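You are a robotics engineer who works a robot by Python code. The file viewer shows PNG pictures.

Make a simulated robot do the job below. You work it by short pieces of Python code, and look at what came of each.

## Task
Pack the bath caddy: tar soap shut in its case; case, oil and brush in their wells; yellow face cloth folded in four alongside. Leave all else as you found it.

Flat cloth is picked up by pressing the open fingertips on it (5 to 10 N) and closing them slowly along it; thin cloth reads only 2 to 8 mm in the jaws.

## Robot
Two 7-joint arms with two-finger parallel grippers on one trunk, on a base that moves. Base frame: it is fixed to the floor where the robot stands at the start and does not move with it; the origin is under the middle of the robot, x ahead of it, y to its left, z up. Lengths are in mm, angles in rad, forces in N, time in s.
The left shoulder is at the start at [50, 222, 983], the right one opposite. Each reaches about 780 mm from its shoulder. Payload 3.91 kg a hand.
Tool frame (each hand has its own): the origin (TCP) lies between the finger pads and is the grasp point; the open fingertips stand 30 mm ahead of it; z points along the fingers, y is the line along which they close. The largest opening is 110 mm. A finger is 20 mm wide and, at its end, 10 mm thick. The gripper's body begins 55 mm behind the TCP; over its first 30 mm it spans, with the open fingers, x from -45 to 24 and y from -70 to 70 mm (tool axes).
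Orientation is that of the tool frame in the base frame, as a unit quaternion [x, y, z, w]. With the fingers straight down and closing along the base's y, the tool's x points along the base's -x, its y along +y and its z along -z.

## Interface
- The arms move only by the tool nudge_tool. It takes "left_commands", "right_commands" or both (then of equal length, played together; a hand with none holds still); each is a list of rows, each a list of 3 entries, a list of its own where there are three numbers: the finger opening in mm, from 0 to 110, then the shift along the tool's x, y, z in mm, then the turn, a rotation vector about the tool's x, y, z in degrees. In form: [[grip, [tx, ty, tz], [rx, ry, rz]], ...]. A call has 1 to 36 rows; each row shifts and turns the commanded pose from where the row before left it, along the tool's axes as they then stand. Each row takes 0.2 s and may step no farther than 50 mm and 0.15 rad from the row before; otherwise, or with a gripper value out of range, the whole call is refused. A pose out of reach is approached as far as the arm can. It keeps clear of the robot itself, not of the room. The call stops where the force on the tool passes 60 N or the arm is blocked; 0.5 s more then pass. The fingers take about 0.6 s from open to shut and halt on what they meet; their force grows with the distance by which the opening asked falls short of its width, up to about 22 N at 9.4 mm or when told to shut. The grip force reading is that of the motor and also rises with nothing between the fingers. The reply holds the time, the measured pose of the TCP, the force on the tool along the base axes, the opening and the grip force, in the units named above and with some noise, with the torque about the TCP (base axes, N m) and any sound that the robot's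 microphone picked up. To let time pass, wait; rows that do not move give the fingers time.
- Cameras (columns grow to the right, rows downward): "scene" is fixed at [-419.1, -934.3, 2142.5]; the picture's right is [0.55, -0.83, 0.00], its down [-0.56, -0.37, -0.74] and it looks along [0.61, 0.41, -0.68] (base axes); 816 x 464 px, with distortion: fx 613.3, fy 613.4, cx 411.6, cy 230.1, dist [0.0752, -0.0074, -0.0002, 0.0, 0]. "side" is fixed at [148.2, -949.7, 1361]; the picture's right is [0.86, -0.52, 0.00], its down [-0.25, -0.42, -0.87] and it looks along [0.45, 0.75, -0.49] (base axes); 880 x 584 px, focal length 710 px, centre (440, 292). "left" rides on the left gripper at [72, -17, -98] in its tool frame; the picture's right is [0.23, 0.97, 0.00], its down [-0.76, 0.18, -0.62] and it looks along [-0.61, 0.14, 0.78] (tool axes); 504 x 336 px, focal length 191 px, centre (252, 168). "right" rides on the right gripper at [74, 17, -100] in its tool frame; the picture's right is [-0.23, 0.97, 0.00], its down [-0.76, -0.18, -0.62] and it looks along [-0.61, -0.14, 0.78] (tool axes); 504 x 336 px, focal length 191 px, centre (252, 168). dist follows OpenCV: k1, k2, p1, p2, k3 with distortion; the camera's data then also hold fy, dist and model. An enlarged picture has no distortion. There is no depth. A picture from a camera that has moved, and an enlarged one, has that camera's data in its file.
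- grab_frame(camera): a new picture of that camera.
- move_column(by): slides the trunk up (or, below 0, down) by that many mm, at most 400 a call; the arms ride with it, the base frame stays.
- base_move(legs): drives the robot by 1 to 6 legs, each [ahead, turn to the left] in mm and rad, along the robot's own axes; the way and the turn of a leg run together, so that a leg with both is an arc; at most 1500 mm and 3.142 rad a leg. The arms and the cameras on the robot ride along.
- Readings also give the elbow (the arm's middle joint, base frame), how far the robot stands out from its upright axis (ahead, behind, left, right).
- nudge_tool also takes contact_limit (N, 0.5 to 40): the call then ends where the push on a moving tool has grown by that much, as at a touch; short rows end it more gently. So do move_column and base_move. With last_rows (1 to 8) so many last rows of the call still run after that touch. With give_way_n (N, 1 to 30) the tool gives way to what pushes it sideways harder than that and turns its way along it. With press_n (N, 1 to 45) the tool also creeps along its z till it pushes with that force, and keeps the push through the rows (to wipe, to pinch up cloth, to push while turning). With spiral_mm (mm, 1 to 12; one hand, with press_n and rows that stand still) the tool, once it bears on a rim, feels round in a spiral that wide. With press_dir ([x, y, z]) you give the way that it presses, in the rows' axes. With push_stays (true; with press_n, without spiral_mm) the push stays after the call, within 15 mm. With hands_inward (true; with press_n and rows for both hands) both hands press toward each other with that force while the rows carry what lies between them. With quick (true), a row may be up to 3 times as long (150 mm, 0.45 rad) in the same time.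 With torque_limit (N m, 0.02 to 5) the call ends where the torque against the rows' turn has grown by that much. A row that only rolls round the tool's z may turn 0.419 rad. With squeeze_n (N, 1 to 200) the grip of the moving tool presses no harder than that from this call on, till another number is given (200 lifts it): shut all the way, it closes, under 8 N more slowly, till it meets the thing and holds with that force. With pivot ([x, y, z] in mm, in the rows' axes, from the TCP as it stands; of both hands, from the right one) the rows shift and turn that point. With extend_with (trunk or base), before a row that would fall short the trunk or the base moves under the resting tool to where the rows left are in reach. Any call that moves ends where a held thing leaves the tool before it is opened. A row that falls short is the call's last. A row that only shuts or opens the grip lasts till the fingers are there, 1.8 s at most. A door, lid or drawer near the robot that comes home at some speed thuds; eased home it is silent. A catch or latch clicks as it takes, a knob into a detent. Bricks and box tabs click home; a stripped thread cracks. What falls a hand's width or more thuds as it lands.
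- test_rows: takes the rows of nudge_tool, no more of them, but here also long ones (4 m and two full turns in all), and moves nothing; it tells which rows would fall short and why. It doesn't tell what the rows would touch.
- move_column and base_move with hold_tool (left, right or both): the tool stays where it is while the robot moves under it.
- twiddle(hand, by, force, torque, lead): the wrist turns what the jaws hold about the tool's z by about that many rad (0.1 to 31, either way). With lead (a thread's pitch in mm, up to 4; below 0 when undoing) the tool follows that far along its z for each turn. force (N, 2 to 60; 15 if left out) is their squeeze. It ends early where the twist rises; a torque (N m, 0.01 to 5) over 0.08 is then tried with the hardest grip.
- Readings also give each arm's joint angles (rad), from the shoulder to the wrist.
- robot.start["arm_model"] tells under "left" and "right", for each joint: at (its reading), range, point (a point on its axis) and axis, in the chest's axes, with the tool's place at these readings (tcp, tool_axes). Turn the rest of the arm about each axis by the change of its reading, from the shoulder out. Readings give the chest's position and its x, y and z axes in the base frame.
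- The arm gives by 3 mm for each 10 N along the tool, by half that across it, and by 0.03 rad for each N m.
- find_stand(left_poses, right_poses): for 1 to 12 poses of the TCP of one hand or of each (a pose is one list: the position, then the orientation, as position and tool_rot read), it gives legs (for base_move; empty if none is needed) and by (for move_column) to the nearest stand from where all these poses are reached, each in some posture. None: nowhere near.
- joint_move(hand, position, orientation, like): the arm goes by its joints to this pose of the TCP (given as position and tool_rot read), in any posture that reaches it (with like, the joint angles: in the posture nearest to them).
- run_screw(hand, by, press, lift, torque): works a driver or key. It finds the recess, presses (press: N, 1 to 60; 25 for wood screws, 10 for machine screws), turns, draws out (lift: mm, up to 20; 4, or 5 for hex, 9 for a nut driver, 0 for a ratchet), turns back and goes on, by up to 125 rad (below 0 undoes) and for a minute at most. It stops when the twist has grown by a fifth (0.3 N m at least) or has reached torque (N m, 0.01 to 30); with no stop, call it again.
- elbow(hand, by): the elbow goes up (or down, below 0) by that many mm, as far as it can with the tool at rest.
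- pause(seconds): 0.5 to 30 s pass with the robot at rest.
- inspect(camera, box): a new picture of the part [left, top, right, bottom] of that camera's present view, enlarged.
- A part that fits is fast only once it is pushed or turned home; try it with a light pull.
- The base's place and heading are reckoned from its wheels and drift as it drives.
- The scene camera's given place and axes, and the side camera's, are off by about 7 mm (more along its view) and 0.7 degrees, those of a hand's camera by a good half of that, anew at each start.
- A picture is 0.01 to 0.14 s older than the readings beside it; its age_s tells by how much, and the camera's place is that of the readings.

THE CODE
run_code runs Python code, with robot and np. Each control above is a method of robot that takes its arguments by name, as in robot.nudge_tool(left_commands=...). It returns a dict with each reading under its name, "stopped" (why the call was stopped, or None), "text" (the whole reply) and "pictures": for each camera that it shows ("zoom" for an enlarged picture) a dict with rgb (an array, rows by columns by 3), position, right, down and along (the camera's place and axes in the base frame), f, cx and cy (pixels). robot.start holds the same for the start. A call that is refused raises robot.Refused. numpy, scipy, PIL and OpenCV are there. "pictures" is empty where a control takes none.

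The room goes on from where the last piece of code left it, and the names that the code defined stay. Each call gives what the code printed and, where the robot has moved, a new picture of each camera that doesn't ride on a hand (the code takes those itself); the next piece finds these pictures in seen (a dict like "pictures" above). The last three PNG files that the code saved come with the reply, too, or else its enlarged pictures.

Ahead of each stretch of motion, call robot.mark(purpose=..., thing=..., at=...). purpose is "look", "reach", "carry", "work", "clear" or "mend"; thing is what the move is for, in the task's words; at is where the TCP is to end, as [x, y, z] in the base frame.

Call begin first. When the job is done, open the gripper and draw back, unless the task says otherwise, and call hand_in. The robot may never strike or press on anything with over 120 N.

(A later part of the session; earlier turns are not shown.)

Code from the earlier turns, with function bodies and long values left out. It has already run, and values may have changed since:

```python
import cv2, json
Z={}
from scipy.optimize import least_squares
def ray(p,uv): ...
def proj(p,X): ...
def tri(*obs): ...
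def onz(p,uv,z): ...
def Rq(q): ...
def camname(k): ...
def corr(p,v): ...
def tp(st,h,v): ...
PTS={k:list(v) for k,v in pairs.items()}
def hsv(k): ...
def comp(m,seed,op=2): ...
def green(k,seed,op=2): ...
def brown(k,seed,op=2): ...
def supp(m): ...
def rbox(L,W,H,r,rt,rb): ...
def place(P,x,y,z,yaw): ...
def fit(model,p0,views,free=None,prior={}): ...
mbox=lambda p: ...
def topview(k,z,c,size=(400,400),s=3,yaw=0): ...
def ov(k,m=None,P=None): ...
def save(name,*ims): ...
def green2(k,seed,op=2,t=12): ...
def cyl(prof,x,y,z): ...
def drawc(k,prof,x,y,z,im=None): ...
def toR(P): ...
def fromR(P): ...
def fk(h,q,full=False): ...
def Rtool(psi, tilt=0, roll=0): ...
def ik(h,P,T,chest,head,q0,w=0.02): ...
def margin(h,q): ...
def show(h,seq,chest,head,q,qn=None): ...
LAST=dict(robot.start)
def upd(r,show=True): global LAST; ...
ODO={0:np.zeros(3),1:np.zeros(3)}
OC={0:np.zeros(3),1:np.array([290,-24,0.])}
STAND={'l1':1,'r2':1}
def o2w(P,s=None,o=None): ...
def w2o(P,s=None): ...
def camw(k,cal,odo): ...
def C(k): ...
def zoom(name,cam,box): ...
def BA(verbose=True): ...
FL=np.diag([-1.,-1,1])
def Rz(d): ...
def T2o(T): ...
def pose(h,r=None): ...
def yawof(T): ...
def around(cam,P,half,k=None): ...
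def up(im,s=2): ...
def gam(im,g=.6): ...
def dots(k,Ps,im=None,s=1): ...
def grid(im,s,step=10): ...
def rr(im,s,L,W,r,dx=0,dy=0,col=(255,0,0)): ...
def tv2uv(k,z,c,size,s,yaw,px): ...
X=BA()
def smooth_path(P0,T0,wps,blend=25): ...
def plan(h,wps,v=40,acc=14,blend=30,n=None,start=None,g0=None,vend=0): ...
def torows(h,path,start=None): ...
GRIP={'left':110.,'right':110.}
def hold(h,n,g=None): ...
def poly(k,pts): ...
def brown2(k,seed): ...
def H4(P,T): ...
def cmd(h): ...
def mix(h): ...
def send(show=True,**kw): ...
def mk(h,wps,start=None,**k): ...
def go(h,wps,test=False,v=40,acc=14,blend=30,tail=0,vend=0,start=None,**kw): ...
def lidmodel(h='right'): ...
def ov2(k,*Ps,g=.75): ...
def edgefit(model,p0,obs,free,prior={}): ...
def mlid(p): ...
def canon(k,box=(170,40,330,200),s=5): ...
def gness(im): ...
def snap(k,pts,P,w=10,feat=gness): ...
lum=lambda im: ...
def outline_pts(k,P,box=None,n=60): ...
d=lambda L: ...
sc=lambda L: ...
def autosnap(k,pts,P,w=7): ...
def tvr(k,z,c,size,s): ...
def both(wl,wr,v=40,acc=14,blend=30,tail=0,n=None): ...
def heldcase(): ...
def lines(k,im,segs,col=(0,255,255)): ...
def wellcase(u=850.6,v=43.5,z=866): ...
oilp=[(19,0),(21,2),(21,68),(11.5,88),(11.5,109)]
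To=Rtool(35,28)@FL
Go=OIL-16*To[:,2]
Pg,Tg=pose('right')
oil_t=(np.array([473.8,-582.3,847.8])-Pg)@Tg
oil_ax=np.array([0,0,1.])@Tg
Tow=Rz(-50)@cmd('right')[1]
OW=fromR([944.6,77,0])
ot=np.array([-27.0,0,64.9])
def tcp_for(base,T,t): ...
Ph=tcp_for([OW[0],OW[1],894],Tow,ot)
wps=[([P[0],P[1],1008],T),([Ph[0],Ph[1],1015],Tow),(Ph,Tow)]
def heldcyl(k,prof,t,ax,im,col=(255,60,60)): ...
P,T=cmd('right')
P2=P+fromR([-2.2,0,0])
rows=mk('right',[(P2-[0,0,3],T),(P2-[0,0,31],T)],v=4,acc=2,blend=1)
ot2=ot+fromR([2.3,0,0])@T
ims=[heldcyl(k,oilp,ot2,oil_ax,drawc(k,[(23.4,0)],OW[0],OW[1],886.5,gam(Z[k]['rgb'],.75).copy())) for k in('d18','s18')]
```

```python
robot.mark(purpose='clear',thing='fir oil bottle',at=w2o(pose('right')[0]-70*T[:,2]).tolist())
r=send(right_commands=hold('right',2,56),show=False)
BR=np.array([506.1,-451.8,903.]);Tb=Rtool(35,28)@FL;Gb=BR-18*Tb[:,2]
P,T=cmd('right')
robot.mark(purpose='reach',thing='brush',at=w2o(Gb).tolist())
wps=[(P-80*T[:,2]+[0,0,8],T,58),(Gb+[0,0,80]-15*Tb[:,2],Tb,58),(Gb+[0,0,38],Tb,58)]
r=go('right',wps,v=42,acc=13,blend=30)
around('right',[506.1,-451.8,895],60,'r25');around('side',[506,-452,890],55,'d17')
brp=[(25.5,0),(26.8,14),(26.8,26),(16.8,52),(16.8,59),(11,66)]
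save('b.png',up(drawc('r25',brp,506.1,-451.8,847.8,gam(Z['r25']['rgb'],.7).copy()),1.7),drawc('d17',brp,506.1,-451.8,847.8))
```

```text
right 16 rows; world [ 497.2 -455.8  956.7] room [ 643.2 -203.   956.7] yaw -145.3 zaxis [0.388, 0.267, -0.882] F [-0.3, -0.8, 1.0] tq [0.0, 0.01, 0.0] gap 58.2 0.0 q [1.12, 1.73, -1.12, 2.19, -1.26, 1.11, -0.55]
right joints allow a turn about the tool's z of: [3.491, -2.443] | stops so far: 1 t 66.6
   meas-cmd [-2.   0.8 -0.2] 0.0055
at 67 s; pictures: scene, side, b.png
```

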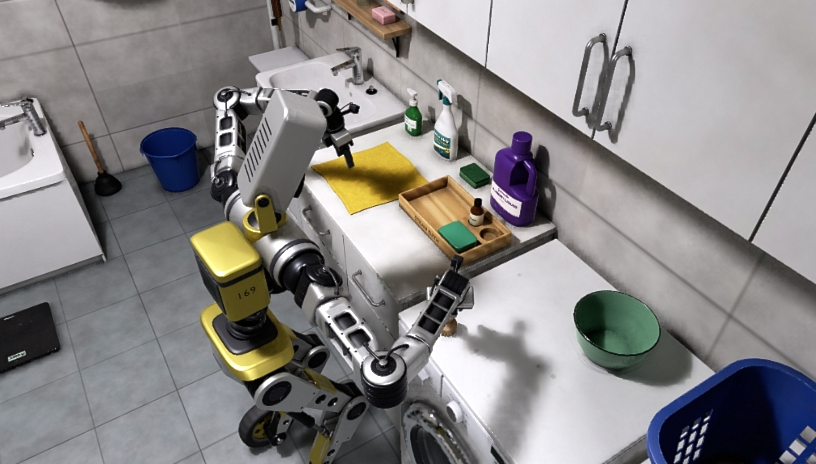

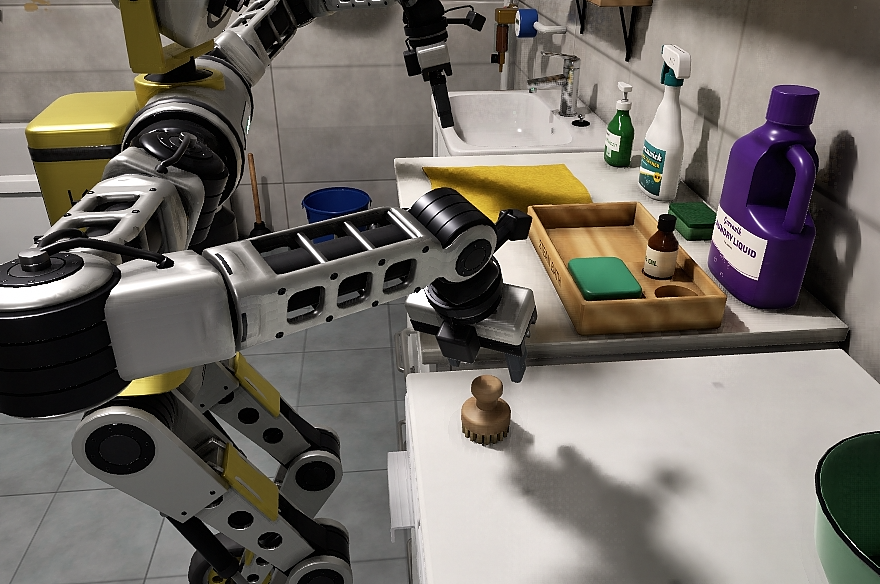

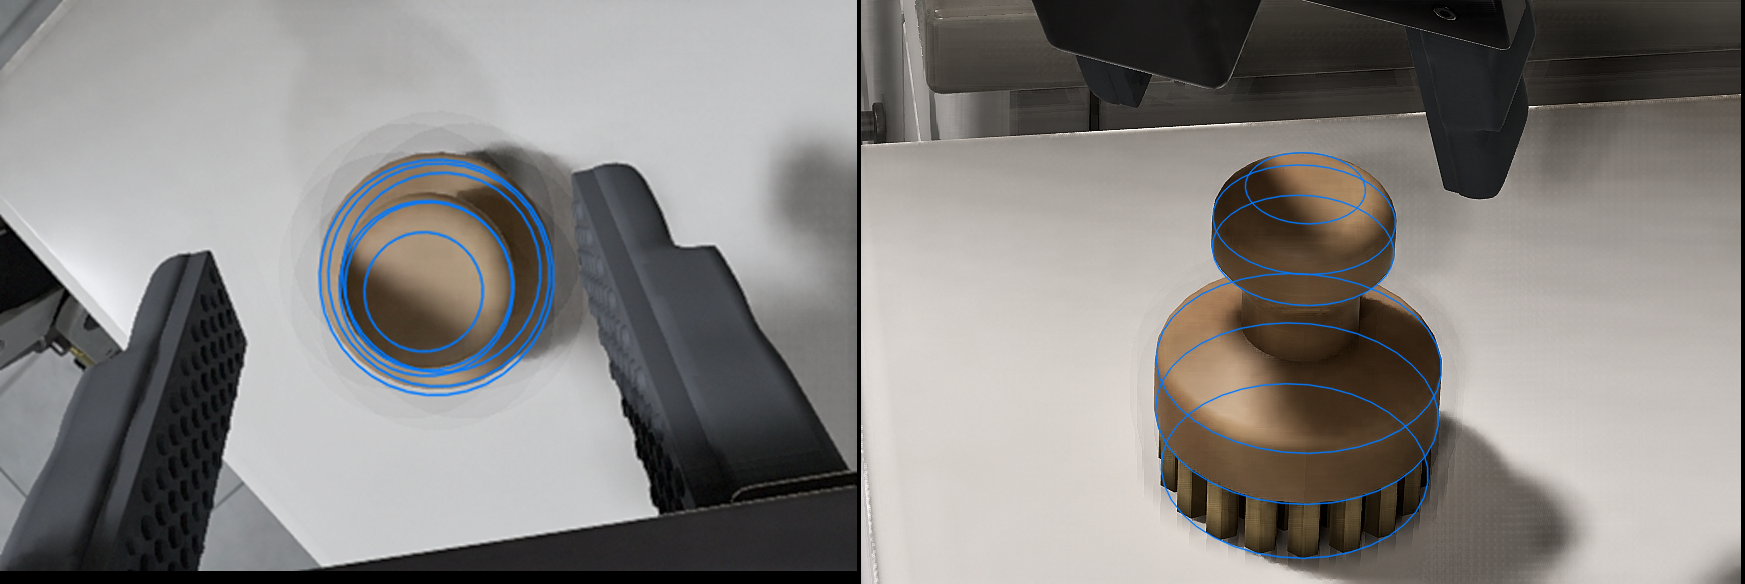

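```python
rows=mk('right',[(Gb+[1.8,.3,0],Tb,50)],v=18,acc=8)+hold('right',1,0)
r=send(right_commands=rows)
Pg,Tg=pose('right');br_t=(np.array([506.1,-451.8,847.8])-Pg)@Tg;br_ax=np.array([0,0,1.])@Tg;br_t[1]=0;br_t+=1.6*np.array([.88,0,.47]);print(br_t)
assert 28<r['right_finger_gap']<37
Tbw=Rz(-62)@cmd('right')[1];BW=fromR([944.8,9.6,0])
P,T=cmd('right');Ph=tcp_for([BW[0],BW[1],896],Tbw,br_t)
robot.mark(purpose='carry',thing='brush to its well',at=w2o(Ph-[0,0,30]).tolist())
wps=[([P[0],P[1],1005],T),([Ph[0],Ph[1],1012],Tbw),(Ph,Tbw)]
r=go('right',wps,v=40,acc=12,blend=30)
around('side',[BW[0],BW[1],915],60,'d18');around('scene',[BW[0],BW[1],915],60,'s18');around('right',[BW[0],BW[1],900],60,'r24')
ims=[heldcyl(k,brp,br_t,br_ax,drawc(k,[(29.3,0)],BW[0],BW[1],886.5,gam(Z[k]['rgb'],.75).copy())) for k in('d18','s18','r24')]
save('b.png',ims[0][:,150:750],up(ims[1][:,250:600],1.4),up(ims[2][:,100:420],1.7))
```

```text
right 6 rows; world [ 500.8 -456.   920.1] room [ 646.6 -201.7  920.1] yaw -145.4 zaxis [0.388, 0.267, -0.882] F [-0.2, 0.1, -0.2] tq [0.0, -0.03, -0.02] gap 32.2 21.8 q [1.05, 1.71, -1.19, 2.18, -1.33, 0.99, -0.56]
right joints allow a turn about the tool's z of: [3.491, -2.443] | stops so far: 1 t 68.6
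   meas-cmd [-0.2  0.3  1.2] 0.0072
[-26.7   0.   67.7]
right 16 rows; world [ 852.2 -388.4  968.9] room [936.5   8.1 968.9] yaw 152.9 zaxis [0.418, -0.218, -0.882] F [-0.8, -0.4, -0.7] tq [0.02, 0.01, 0.0] gap 32.2 21.9 q [1.46, 0.34, -1.25, 1.08, -2.16, 1.43, 0.82]
right joints allow a turn about the tool's z of: [2.443, -3.84] | stops so far: 1 t 72.2
   meas-cmd [-0.8 -1.6  0.6] 0.0056
at 72 s; pictures: scene, side, b.png
```

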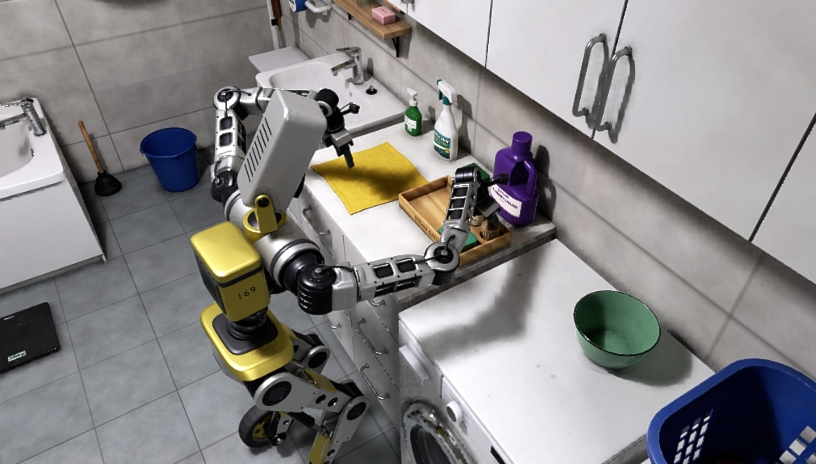

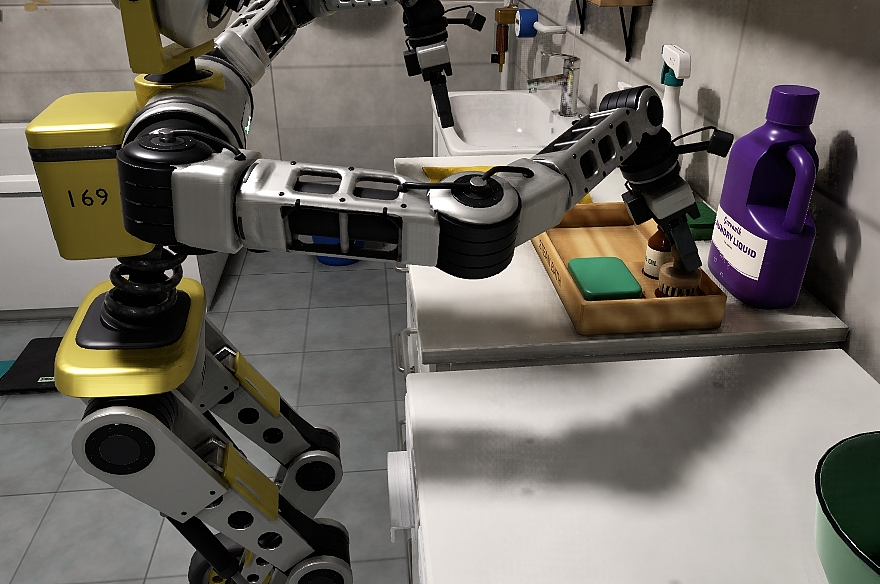

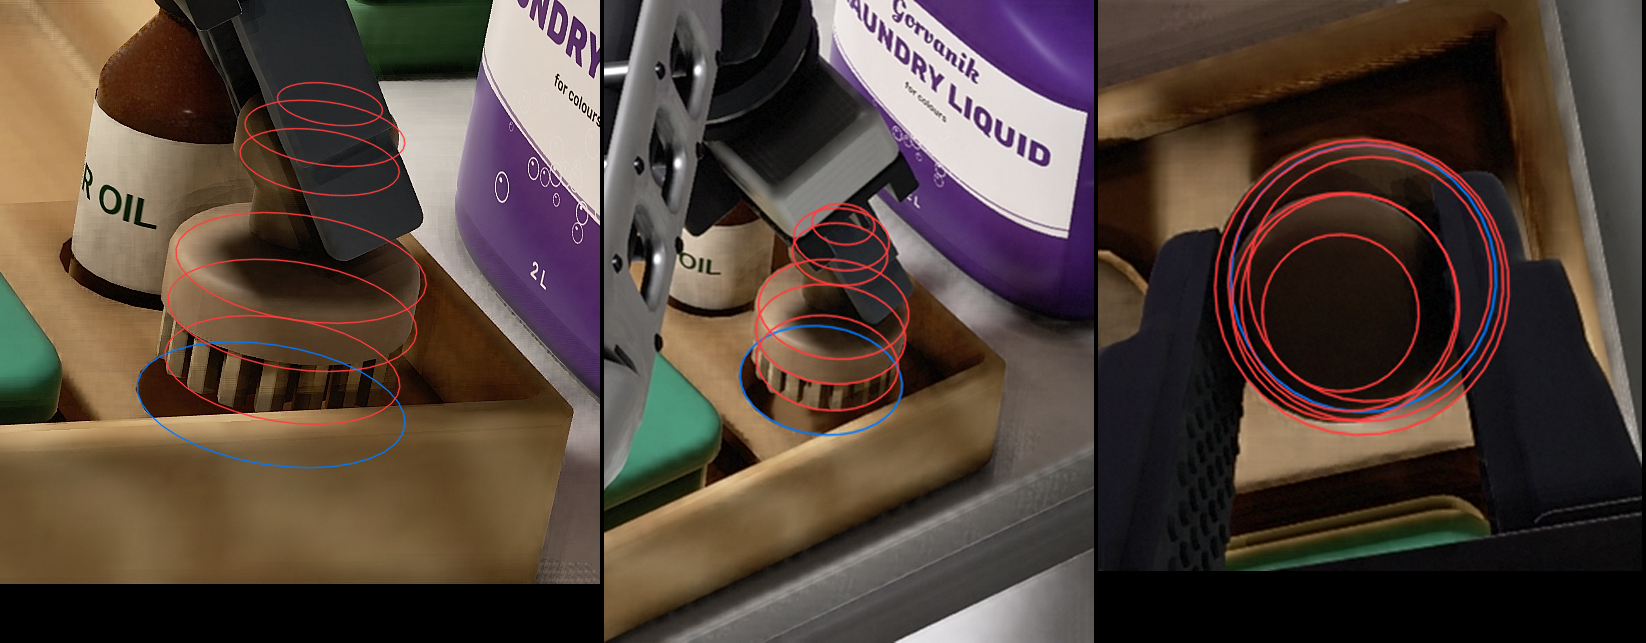

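```python
P,T=cmd('right');P2=P+fromR([1.0,0,0])
rows=mk('right',[(P2-[0,0,3],T),(P2-[0,0,35],T)],v=4,acc=2,blend=1)
r=send(right_commands=rows,contact_limit=3.5)
around('side',[BW[0],BW[1],915],60,'d18');around('scene',[BW[0],BW[1],915],60,'s18')
print('brush base',toR(pose('right')[0]+pose('right')[1]@br_t))
save('b.png',gam(Z['d18']['rgb'],.75),gam(Z['s18']['rgb'],.75))
```

```text
right 11 rows; world [ 853.5 -387.7  942.8] room [937.4   9.3 942.8] yaw 152.9 zaxis [0.418, -0.218, -0.882] F [-0.5, 0.9, 0.5] tq [-0.04, 0.02, 0.0] gap 32.2 21.5 q [1.42, 0.34, -1.27, 1.07, -2.18, 1.38, 0.83]
right joints allow a turn about the tool's z of: [2.443, -3.84] | stops so far: 1 | stopped in row 10 (right hand): the force on the tool changed by as much as was asked; the commanded pose now lies on the row's line, as far along as the tool got t 74.7
brush base [945.8   8.7 870.5]
at 75 s; pictures: scene, side, b.png
```

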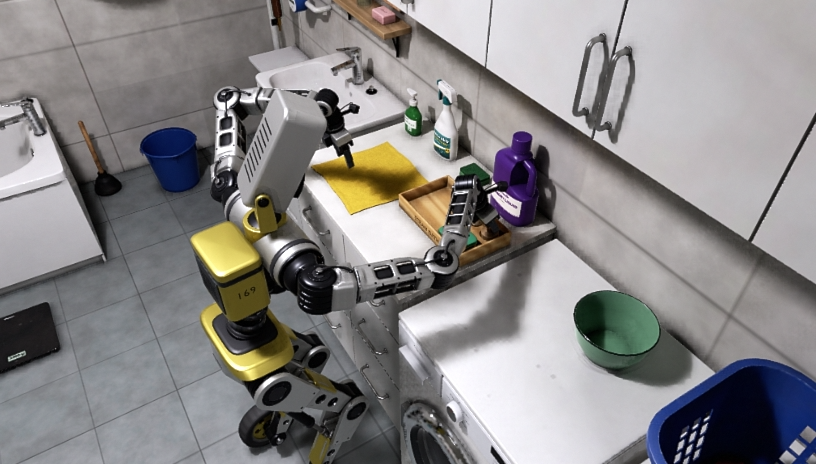

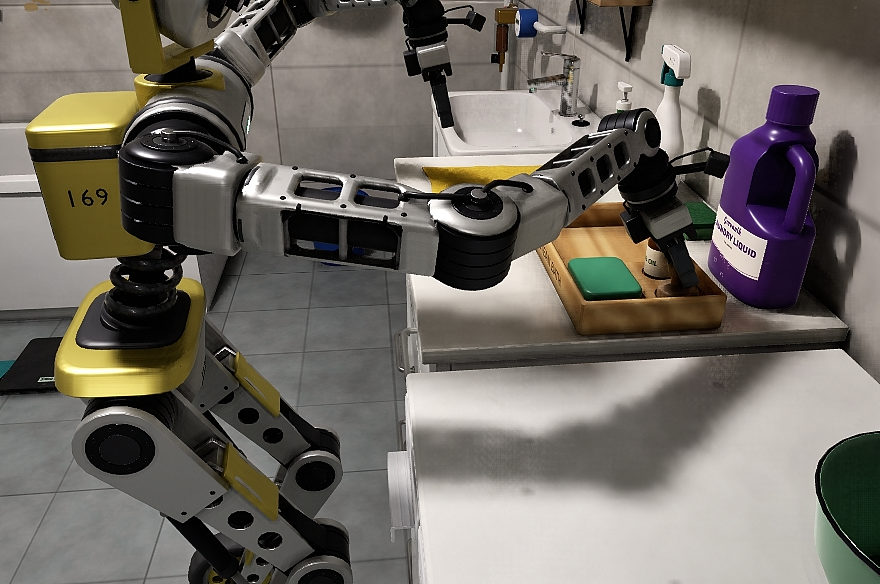

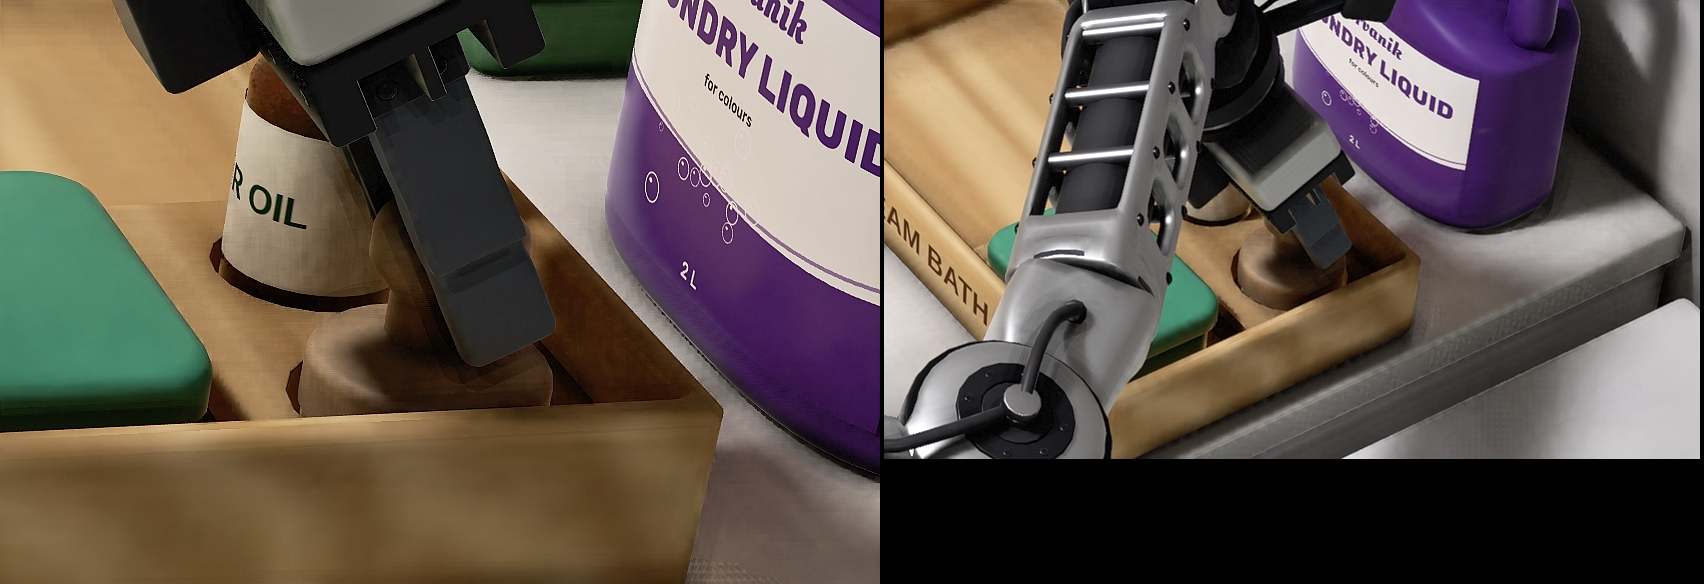

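```python
around('right',[BW[0],BW[1],895],45,'r24');around('side',[BW[0],BW[1],900],35,'d18')
ims=[heldcyl(k,brp[:3],br_t,br_ax,drawc(k,[(29.3,0)],BW[0],BW[1],886.5,gam(Z[k]['rgb'],.55).copy())) for k in('d18','s18')]
save('b.png',ims[0],up(ims[1][100:400,250:550],2))
im=gam(Z['r17']['rgb'],.5).copy()
for c,r_ in((OW,23.4),(BW,29.3)): drawc('r17',[(r_,0),(r_,-21),(r_,-16)],c[0],c[1],886.5,im)
im2=gam(Z['s8']['rgb'],.7).copy()
for c,r_ in((OW,23.4),(BW,29.3)): drawc('s8',[(r_,0),(r_,-21)],c[0],c[1],886.5,im2)
save('c.png',up(im2[100:320,380:640],3),up(gam(Z['r24']['rgb'],.45),2))
```

```text
at 75 s; pictures: b.png, c.png
```

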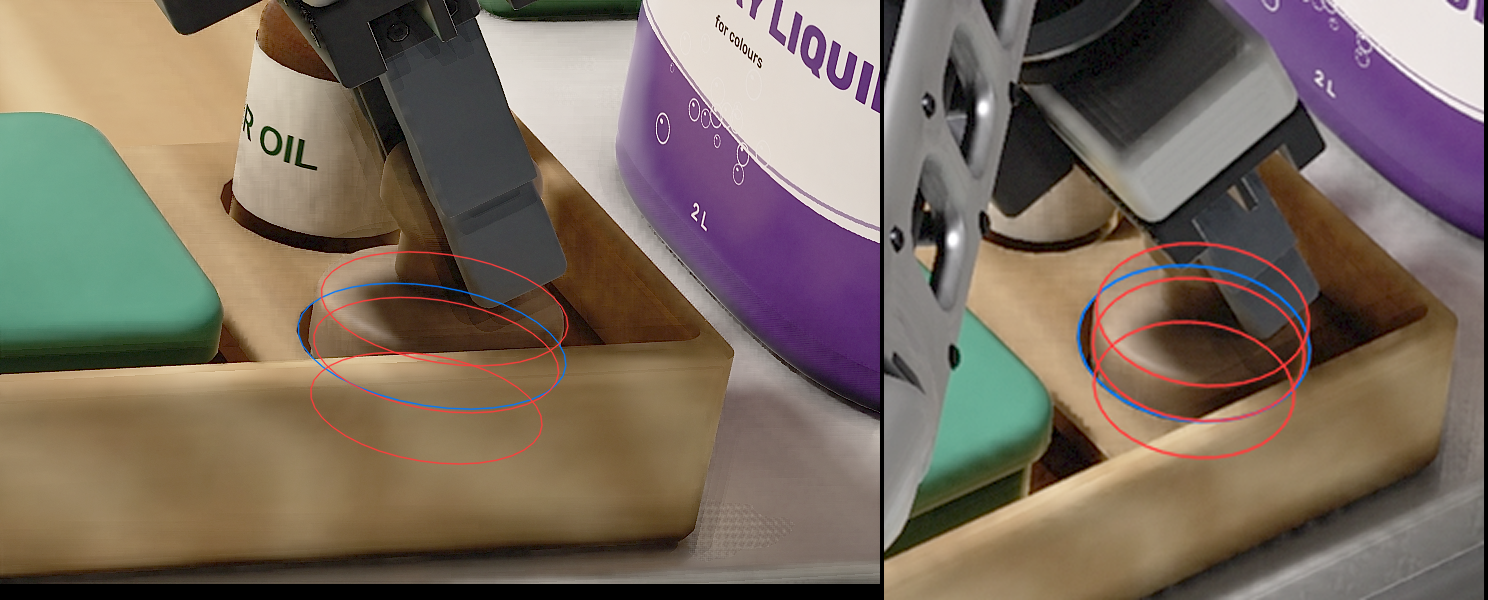

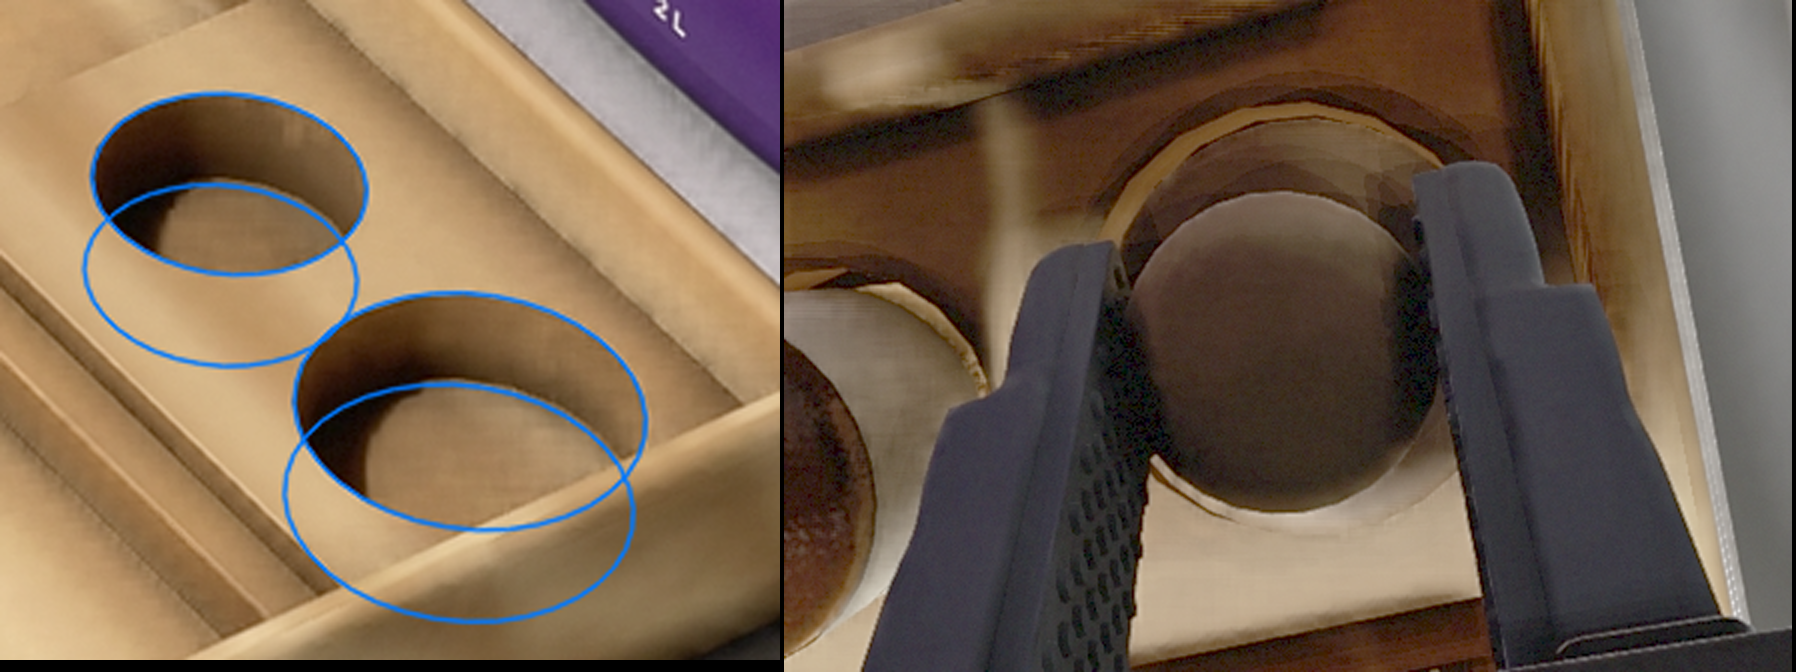

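```python
def circ(k,pts,z,r0=None):
    p=np.array([toR(onz(C(k),uv,z))[:2] for uv in pts]);m=p.mean(0)
    s=least_squares(lambda x:np.linalg.norm(p-x[:2],axis=1)-(x[2] if r0 is None else r0),[944.8,9.6,27]);return s.x,np.round(s.fun,1)
f2=lambda L:[((u-784+.5)/2-.5,(v+.5)/2-.5) for u,v in L]
we=f2([(1103,235),(1130,183),(1185,133),(1240,108),(1300,101),(1370,112),(1430,148)])
bo=f2([(1120,250),(1150,190),(1200,143),(1260,120),(1320,119),(1380,135),(1420,160),(1180,490),(1240,523),(1310,533),(1380,520),(1440,480)])
kn=f2([(1135,290),(1180,228),(1280,191),(1370,218),(1430,290),(1440,380),(1390,475),(1290,512),(1200,490),(1150,450)])
print('well',circ('r24',we,886.5),circ('r24',we,886.5,29.2));print('body',circ('r24',bo,897));print('knob',circ('r24',kn,930));print(toR(C('r24')['position']))
im=gam(Z['r24']['rgb'],.45).copy()
for L,c in((we,(0,255,255)),(bo,(255,0,0)),(kn,(255,255,0))):
    for u in L: cv2.circle(im,tuple(np.round(u).astype(int)),1,c,-1)
save('c.png',up(im[30:300,120:400],3.5))
```

```text
well (array([946.7,   9.1,  28.9]), array([-0.1,  0.1, -0. , -0. , -0.1,  0.1, -0. ])) (array([946.4,   9.1,  27. ]), array([-0.2,  0.1,  0. ,  0.1, -0.1,  0.1, -0.1]))
body (array([945.1,   7.7,  26.8]), array([-0.8, -0. ,  0.6,  0.5,  0.1, -0.1, -0.5, -0. ,  0.1,  0.1,  0.2, -0.1]))
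knob (array([945.1,   7.6,  17. ]), array([-0.1, -0. ,  0. ,  0. ,  0. , -0.1,  0.2, -0.2, -0.1,  0.4]))
[ 955.    -7.  1065.5]
at 75 s; pictures: c.png
```

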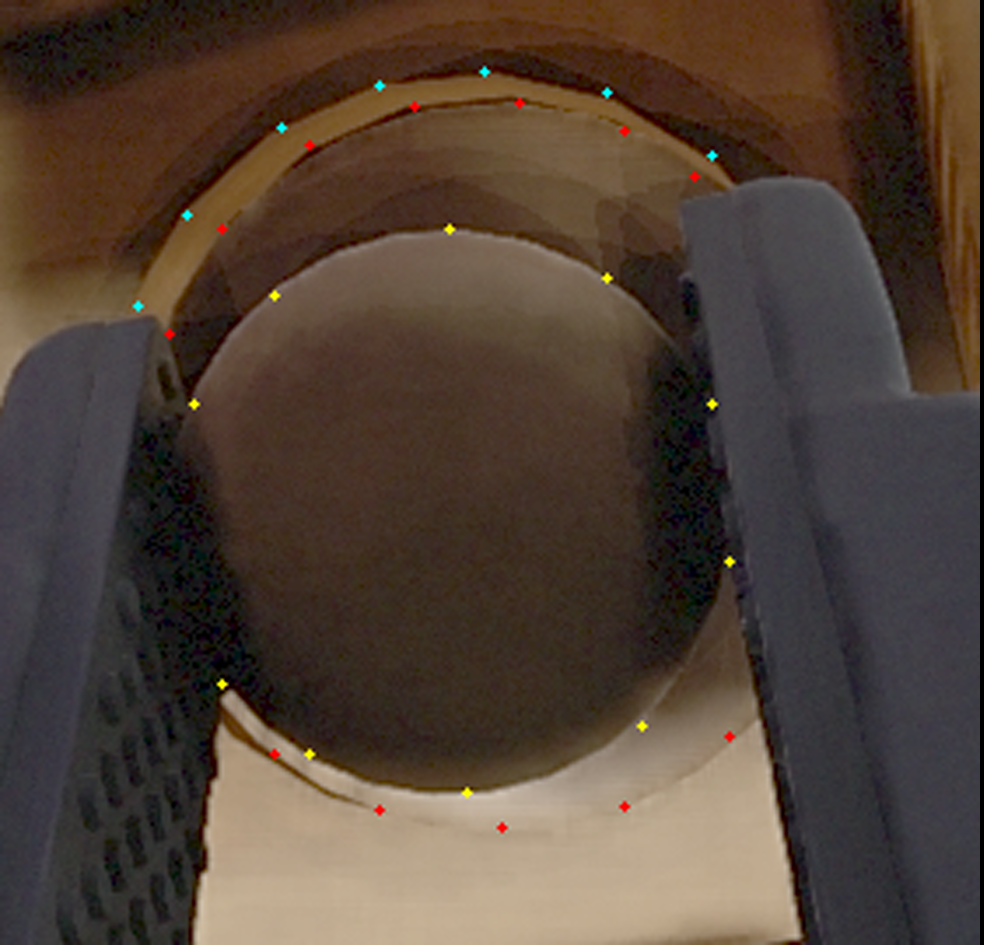

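```python
P,T=cmd('right');P2=P+fromR([1.2,1.6,0])
path=[(P+fromR([.6,.8,.7]),T,0),(P2+[0,0,.7],T,0)]+[(P2-[0,0,z],T,0) for z in(1,3,5,7,9)]
r=send(right_commands=torows('right',path,start=(P,T)),contact_limit=3.5)
print('brush base',toR(pose('right')[0]+pose('right')[1]@br_t))
around('side',[BW[0],BW[1],900],35,'d18');save('b.png',gam(Z['d18']['rgb'],.6))
```

```text
right 7 rows; world [ 854.2 -386.2  937.2] room [937.4  11.  937.2] yaw 152.9 zaxis [0.418, -0.218, -0.882] F [0.2, -0.5, 1.8] tq [0.0, -0.02, -0.05] gap 32.2 22.2 q [1.41, 0.33, -1.27, 1.06, -2.18, 1.37, 0.83]
right joints allow a turn about the tool's z of: [2.443, -3.84] | stops so far: 1 | stopped in row 7 (right hand): the force on the tool changed by as much as was asked; the commanded pose now lies on the row's line, as far along as the tool got t 76.7
brush base [945.8  10.3 864.9]
at 77 s; pictures: scene, side, b.png
```

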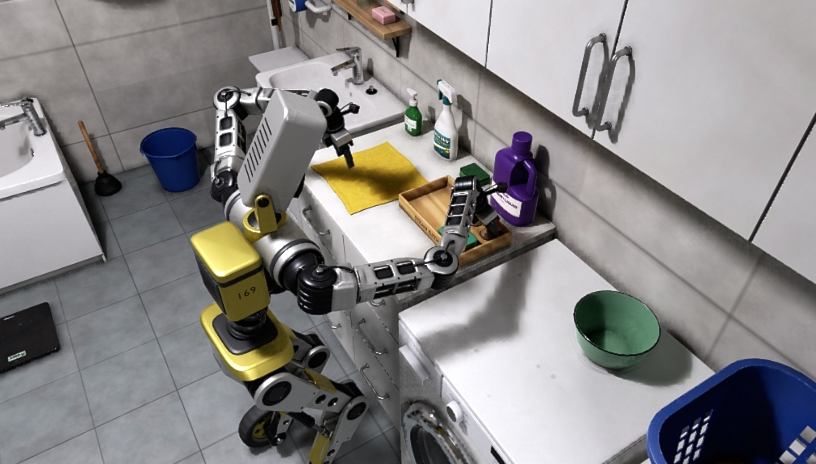

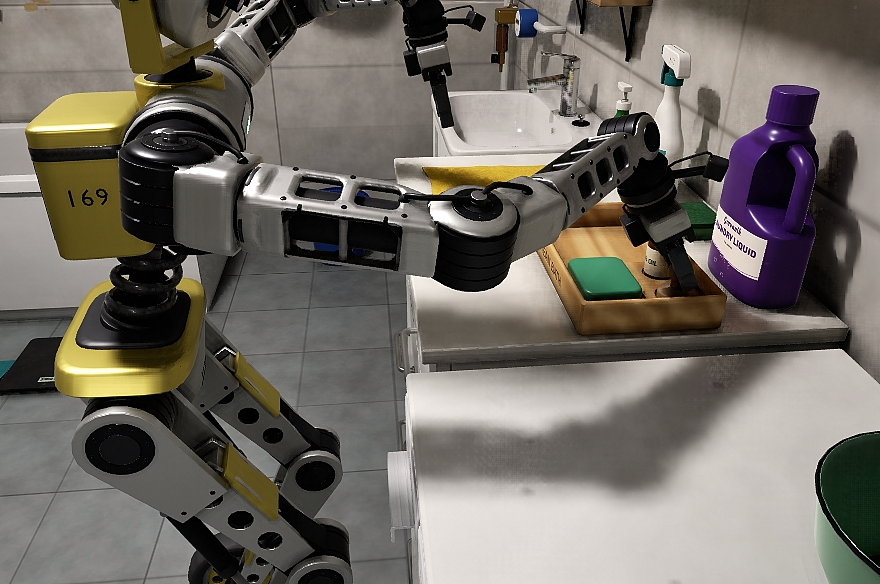

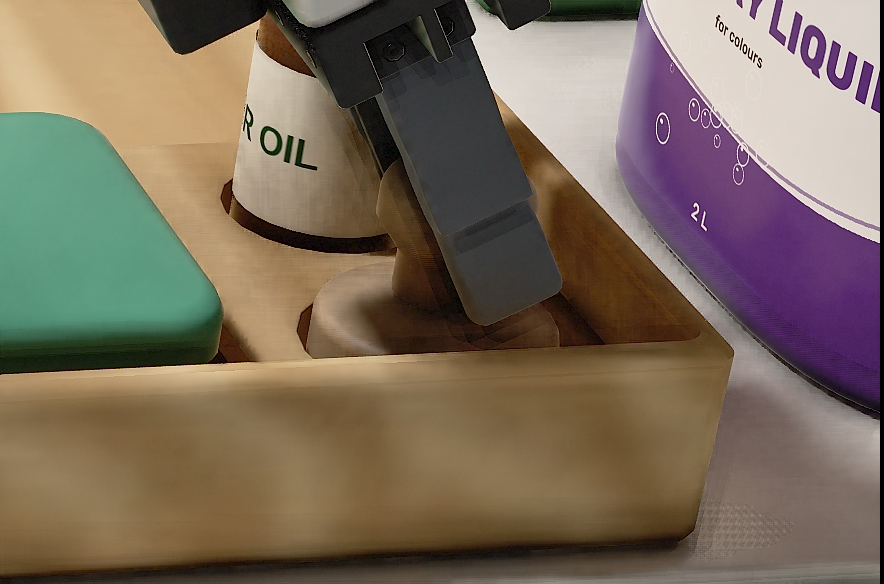

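```python
P,T=cmd('right');Ptr=fromR([720,-70,1050])
robot.mark(purpose='clear',thing='brush',at=w2o(Ptr).tolist())
rows=hold('right',2,42);GRIP['right']=42
rows+=mk('right',[(P-70*T[:,2],T,42),(Ptr,Rtool(-20,18)@FL,60)],v=42,acc=13,blend=30)
r=send(right_commands=rows)
around('side',fromR([890,60,890]),90,'d19');around('scene',fromR([890,60,890]),90,'s19')
zoom('s20','scene',[300,125,450,225]);zoom('d20','side',[400,130,620,250])
save('b.png',Z['d19']['rgb'],Z['s19']['rgb']);save('c.png',grid(tvr('s20',864.8,(800,483),(380,380),2),2,50),grid(tvr('d20',864.8,(800,483),(380,380),2),2,50))
print('scale',toR(onz(C('s0'),(55,335),20)),toR(onz(C('s0'),(48,303),20)),'tub',toR(onz(C('s0'),(104,258),0)))
```

```text
right 12 rows; world [ 623.5 -367.7 1049.3] room [ 720.5  -69.7 1049.3] yaw 159.7 zaxis [0.293, -0.111, -0.95] F [0.0, 1.3, 0.0] tq [-0.01, 0.02, -0.02] gap 59.9 0.0 q [1.61, 0.9, -1.19, 2.02, -1.66, 1.8, 1.09]
right joints allow a turn about the tool's z of: [1.92, -4.014] | stops so far: 1 t 80.0
   meas-cmd [ 0.6  0.  -0.7] 0.0068
scale [-369.9 1189.1   20. ] [-365.6 1396.2   20. ] tub [-102.4 1588.1    0. ]
at 80 s; pictures: scene, side, b.png, c.png
```

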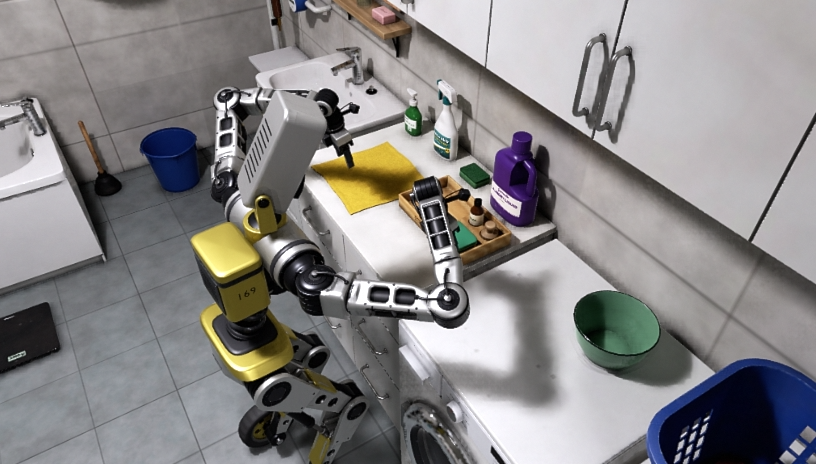

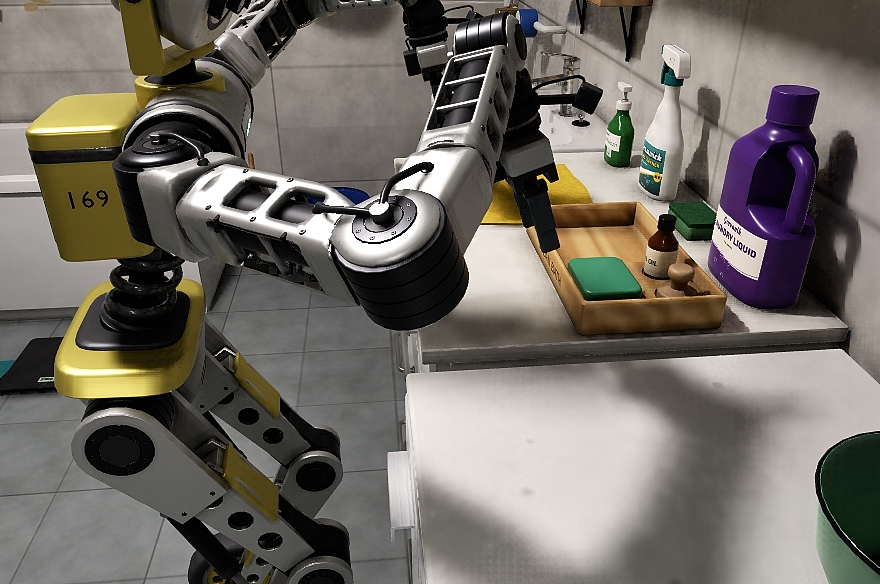

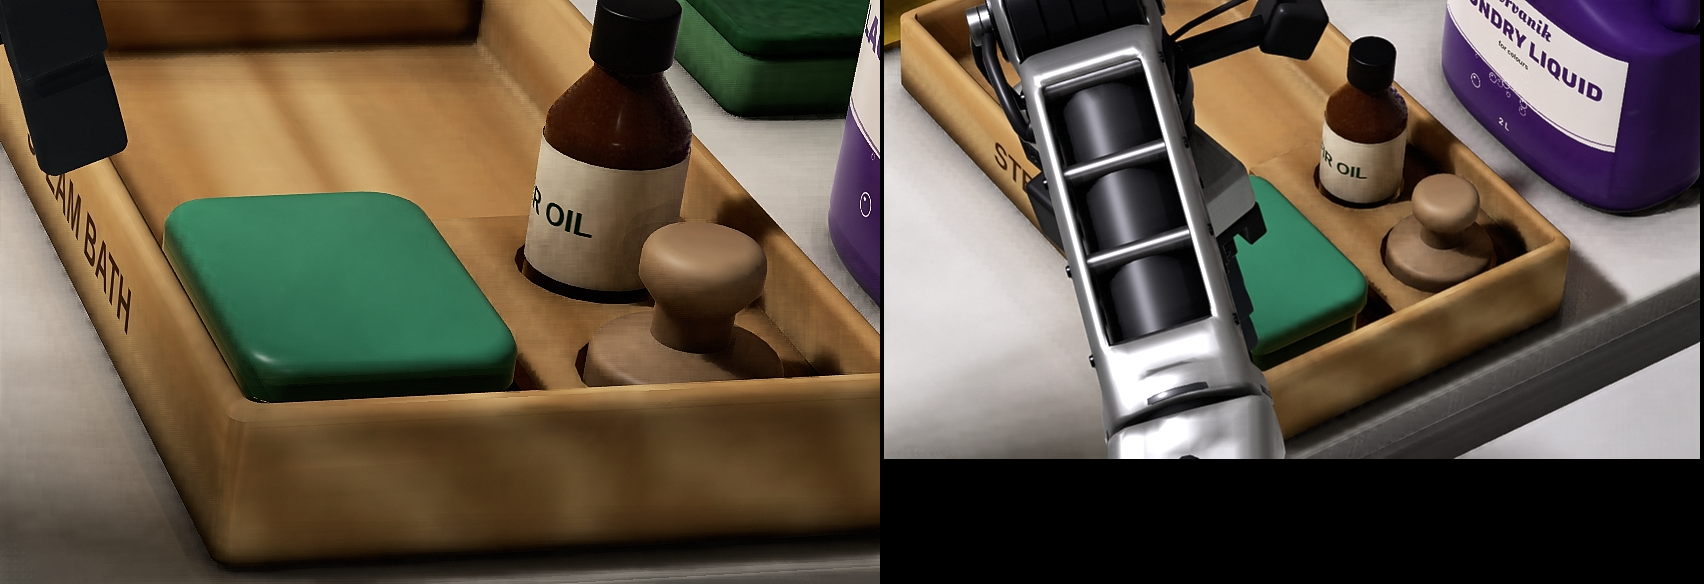

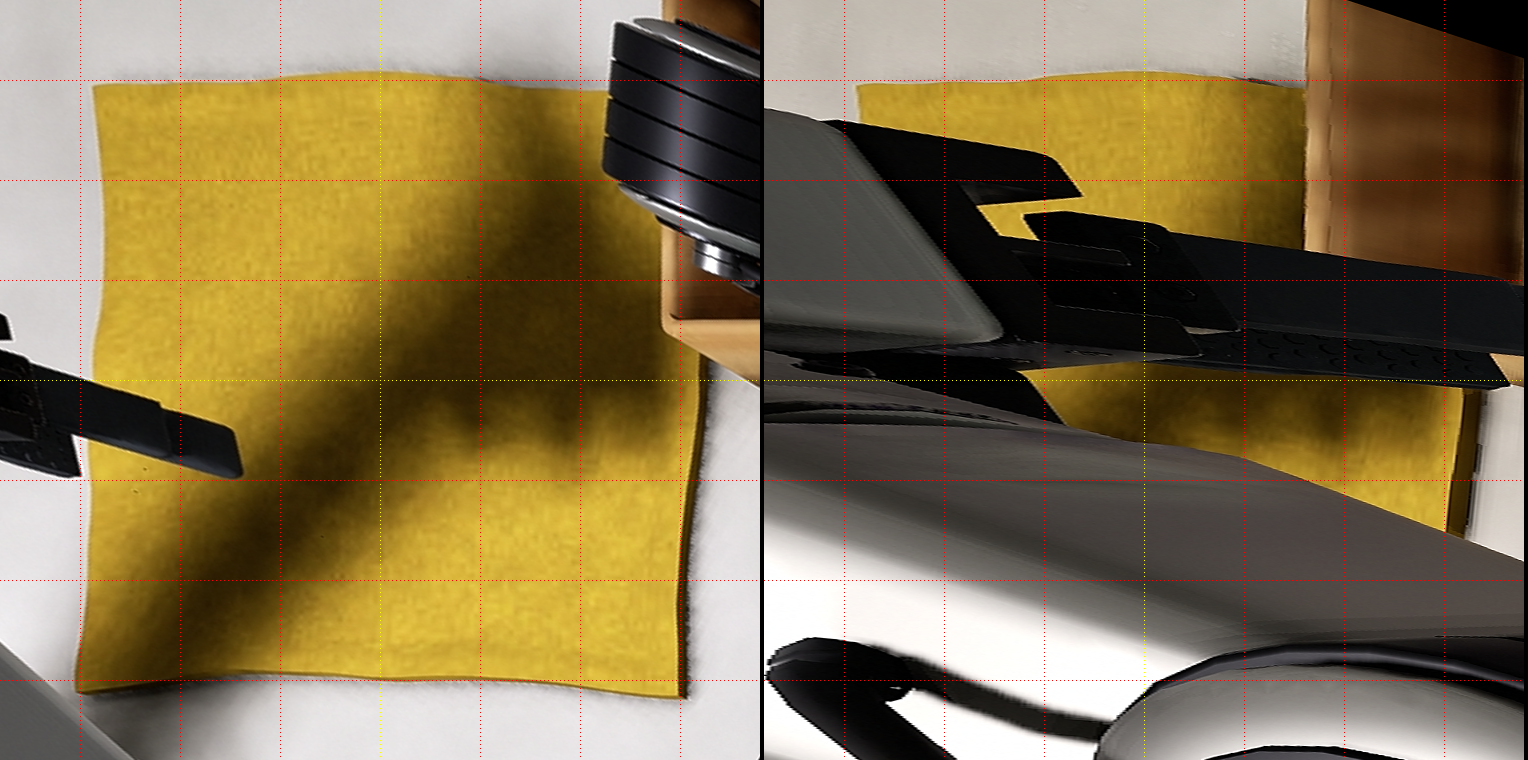

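```python
robot.mark(purpose='reach',thing='yellow face cloth',at=w2o(fromR([926,355,892])).tolist())
r=upd(robot.base_move(legs=[[-50,0.35],[0,1.17],[300,0],[95,-1.606]]));print(r['text'][-500:]);print(toR(r['robot x, y, heading'][:2]+[0]),np.degrees(r['robot x, y, heading'][2])+25)
```

```text
stopped: None | t 90.1
  left [ 932.6  349.4 1060.3] room [ 697.6  710.8 1060.3] F [-0.6, 1.3, 0.4] gap 60.4 0.1 q [2.22, 1.07, -1.87, 1.99, -1.34, 1.55, 0.8]
  right [ 749.6  -77.6 1050.1] room [ 712.2  246.5 1050.1] F [-0.7, -0.4, 0.1] gap 59.9 0.1 q [1.61, 0.9, -1.18, 2.02, -1.66, 1.8, 1.08]
t_contact_force: [-0.7, -0.4, 0.1]
right_wrist_torque: [0.02, 0.02, -0.01]
right_finger_gap: 59.9
right_finger_force: 0.1
right_joint angles: [1.613, 0.897, -1.185, 2.018, -1.655, 1.799, 1.082]
right_elbow: [487.3, -212.1, 1121.7]
trunk travel left (down, up): [-351.0, 131.0]
robot x, y, heading: [445.6, 292.6, -0.447]
stands out: [492.0, 293.0, 541.0, 511.0]
chest position: [448.0, 293.9, 1108.8]
chest axes: [[0.9029, -0.4298, 0.0002], [0.4298, 0.9029, 0.0], [-0.0002, 0.0, 1.0]]
stops so far: 1
[280.2 453.5   0. ] -0.6112134423478004
at 90 s; pictures: scene, side
```

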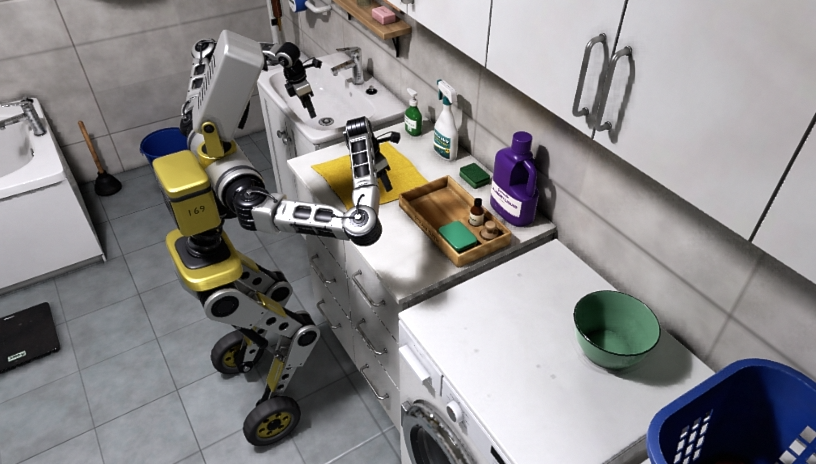

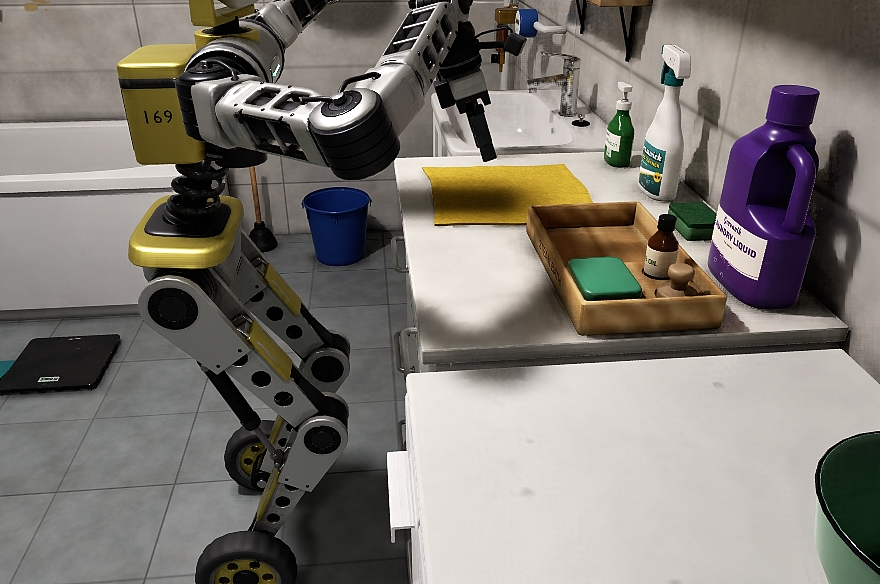

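```python
ODO[2]=ODO[1].copy();OC[2]=np.array([446,293,0.]);CUR=2;st3=dict(LAST)
around('side',pose('right')[0],70,'d21');around('scene',pose('right')[0],70,'s21');around('scene',pose('left')[0],70,'s22')
def tips(h,st):
    g=st[h+'_finger_gap']/2;return [o2w(tp(st,h,[x,y,30])) for x in(-10,10) for y in(-g-10,-g,g,g+10)]
save('b.png',dots('d21',tips('right',st3))[:,200:700],up(dots('s21',tips('right',st3))[:,250:600],1.5),up(dots('s22',tips('left',st3))[:,250:600],1.5))
for h in('left','right'): Z[h[0]+'30']=robot.grab_frame(camera=h)['pictures'][h];STAND[h[0]+'30']=2
Ps=[X[n] for n in('cl1','cl2','cl3','ctr','A','B','C','D','ctr2')]
save('c.png',dots('l30',Ps,s=2),dots('r30',Ps,s=2))
```

```text
at 90 s; pictures: b.png
```

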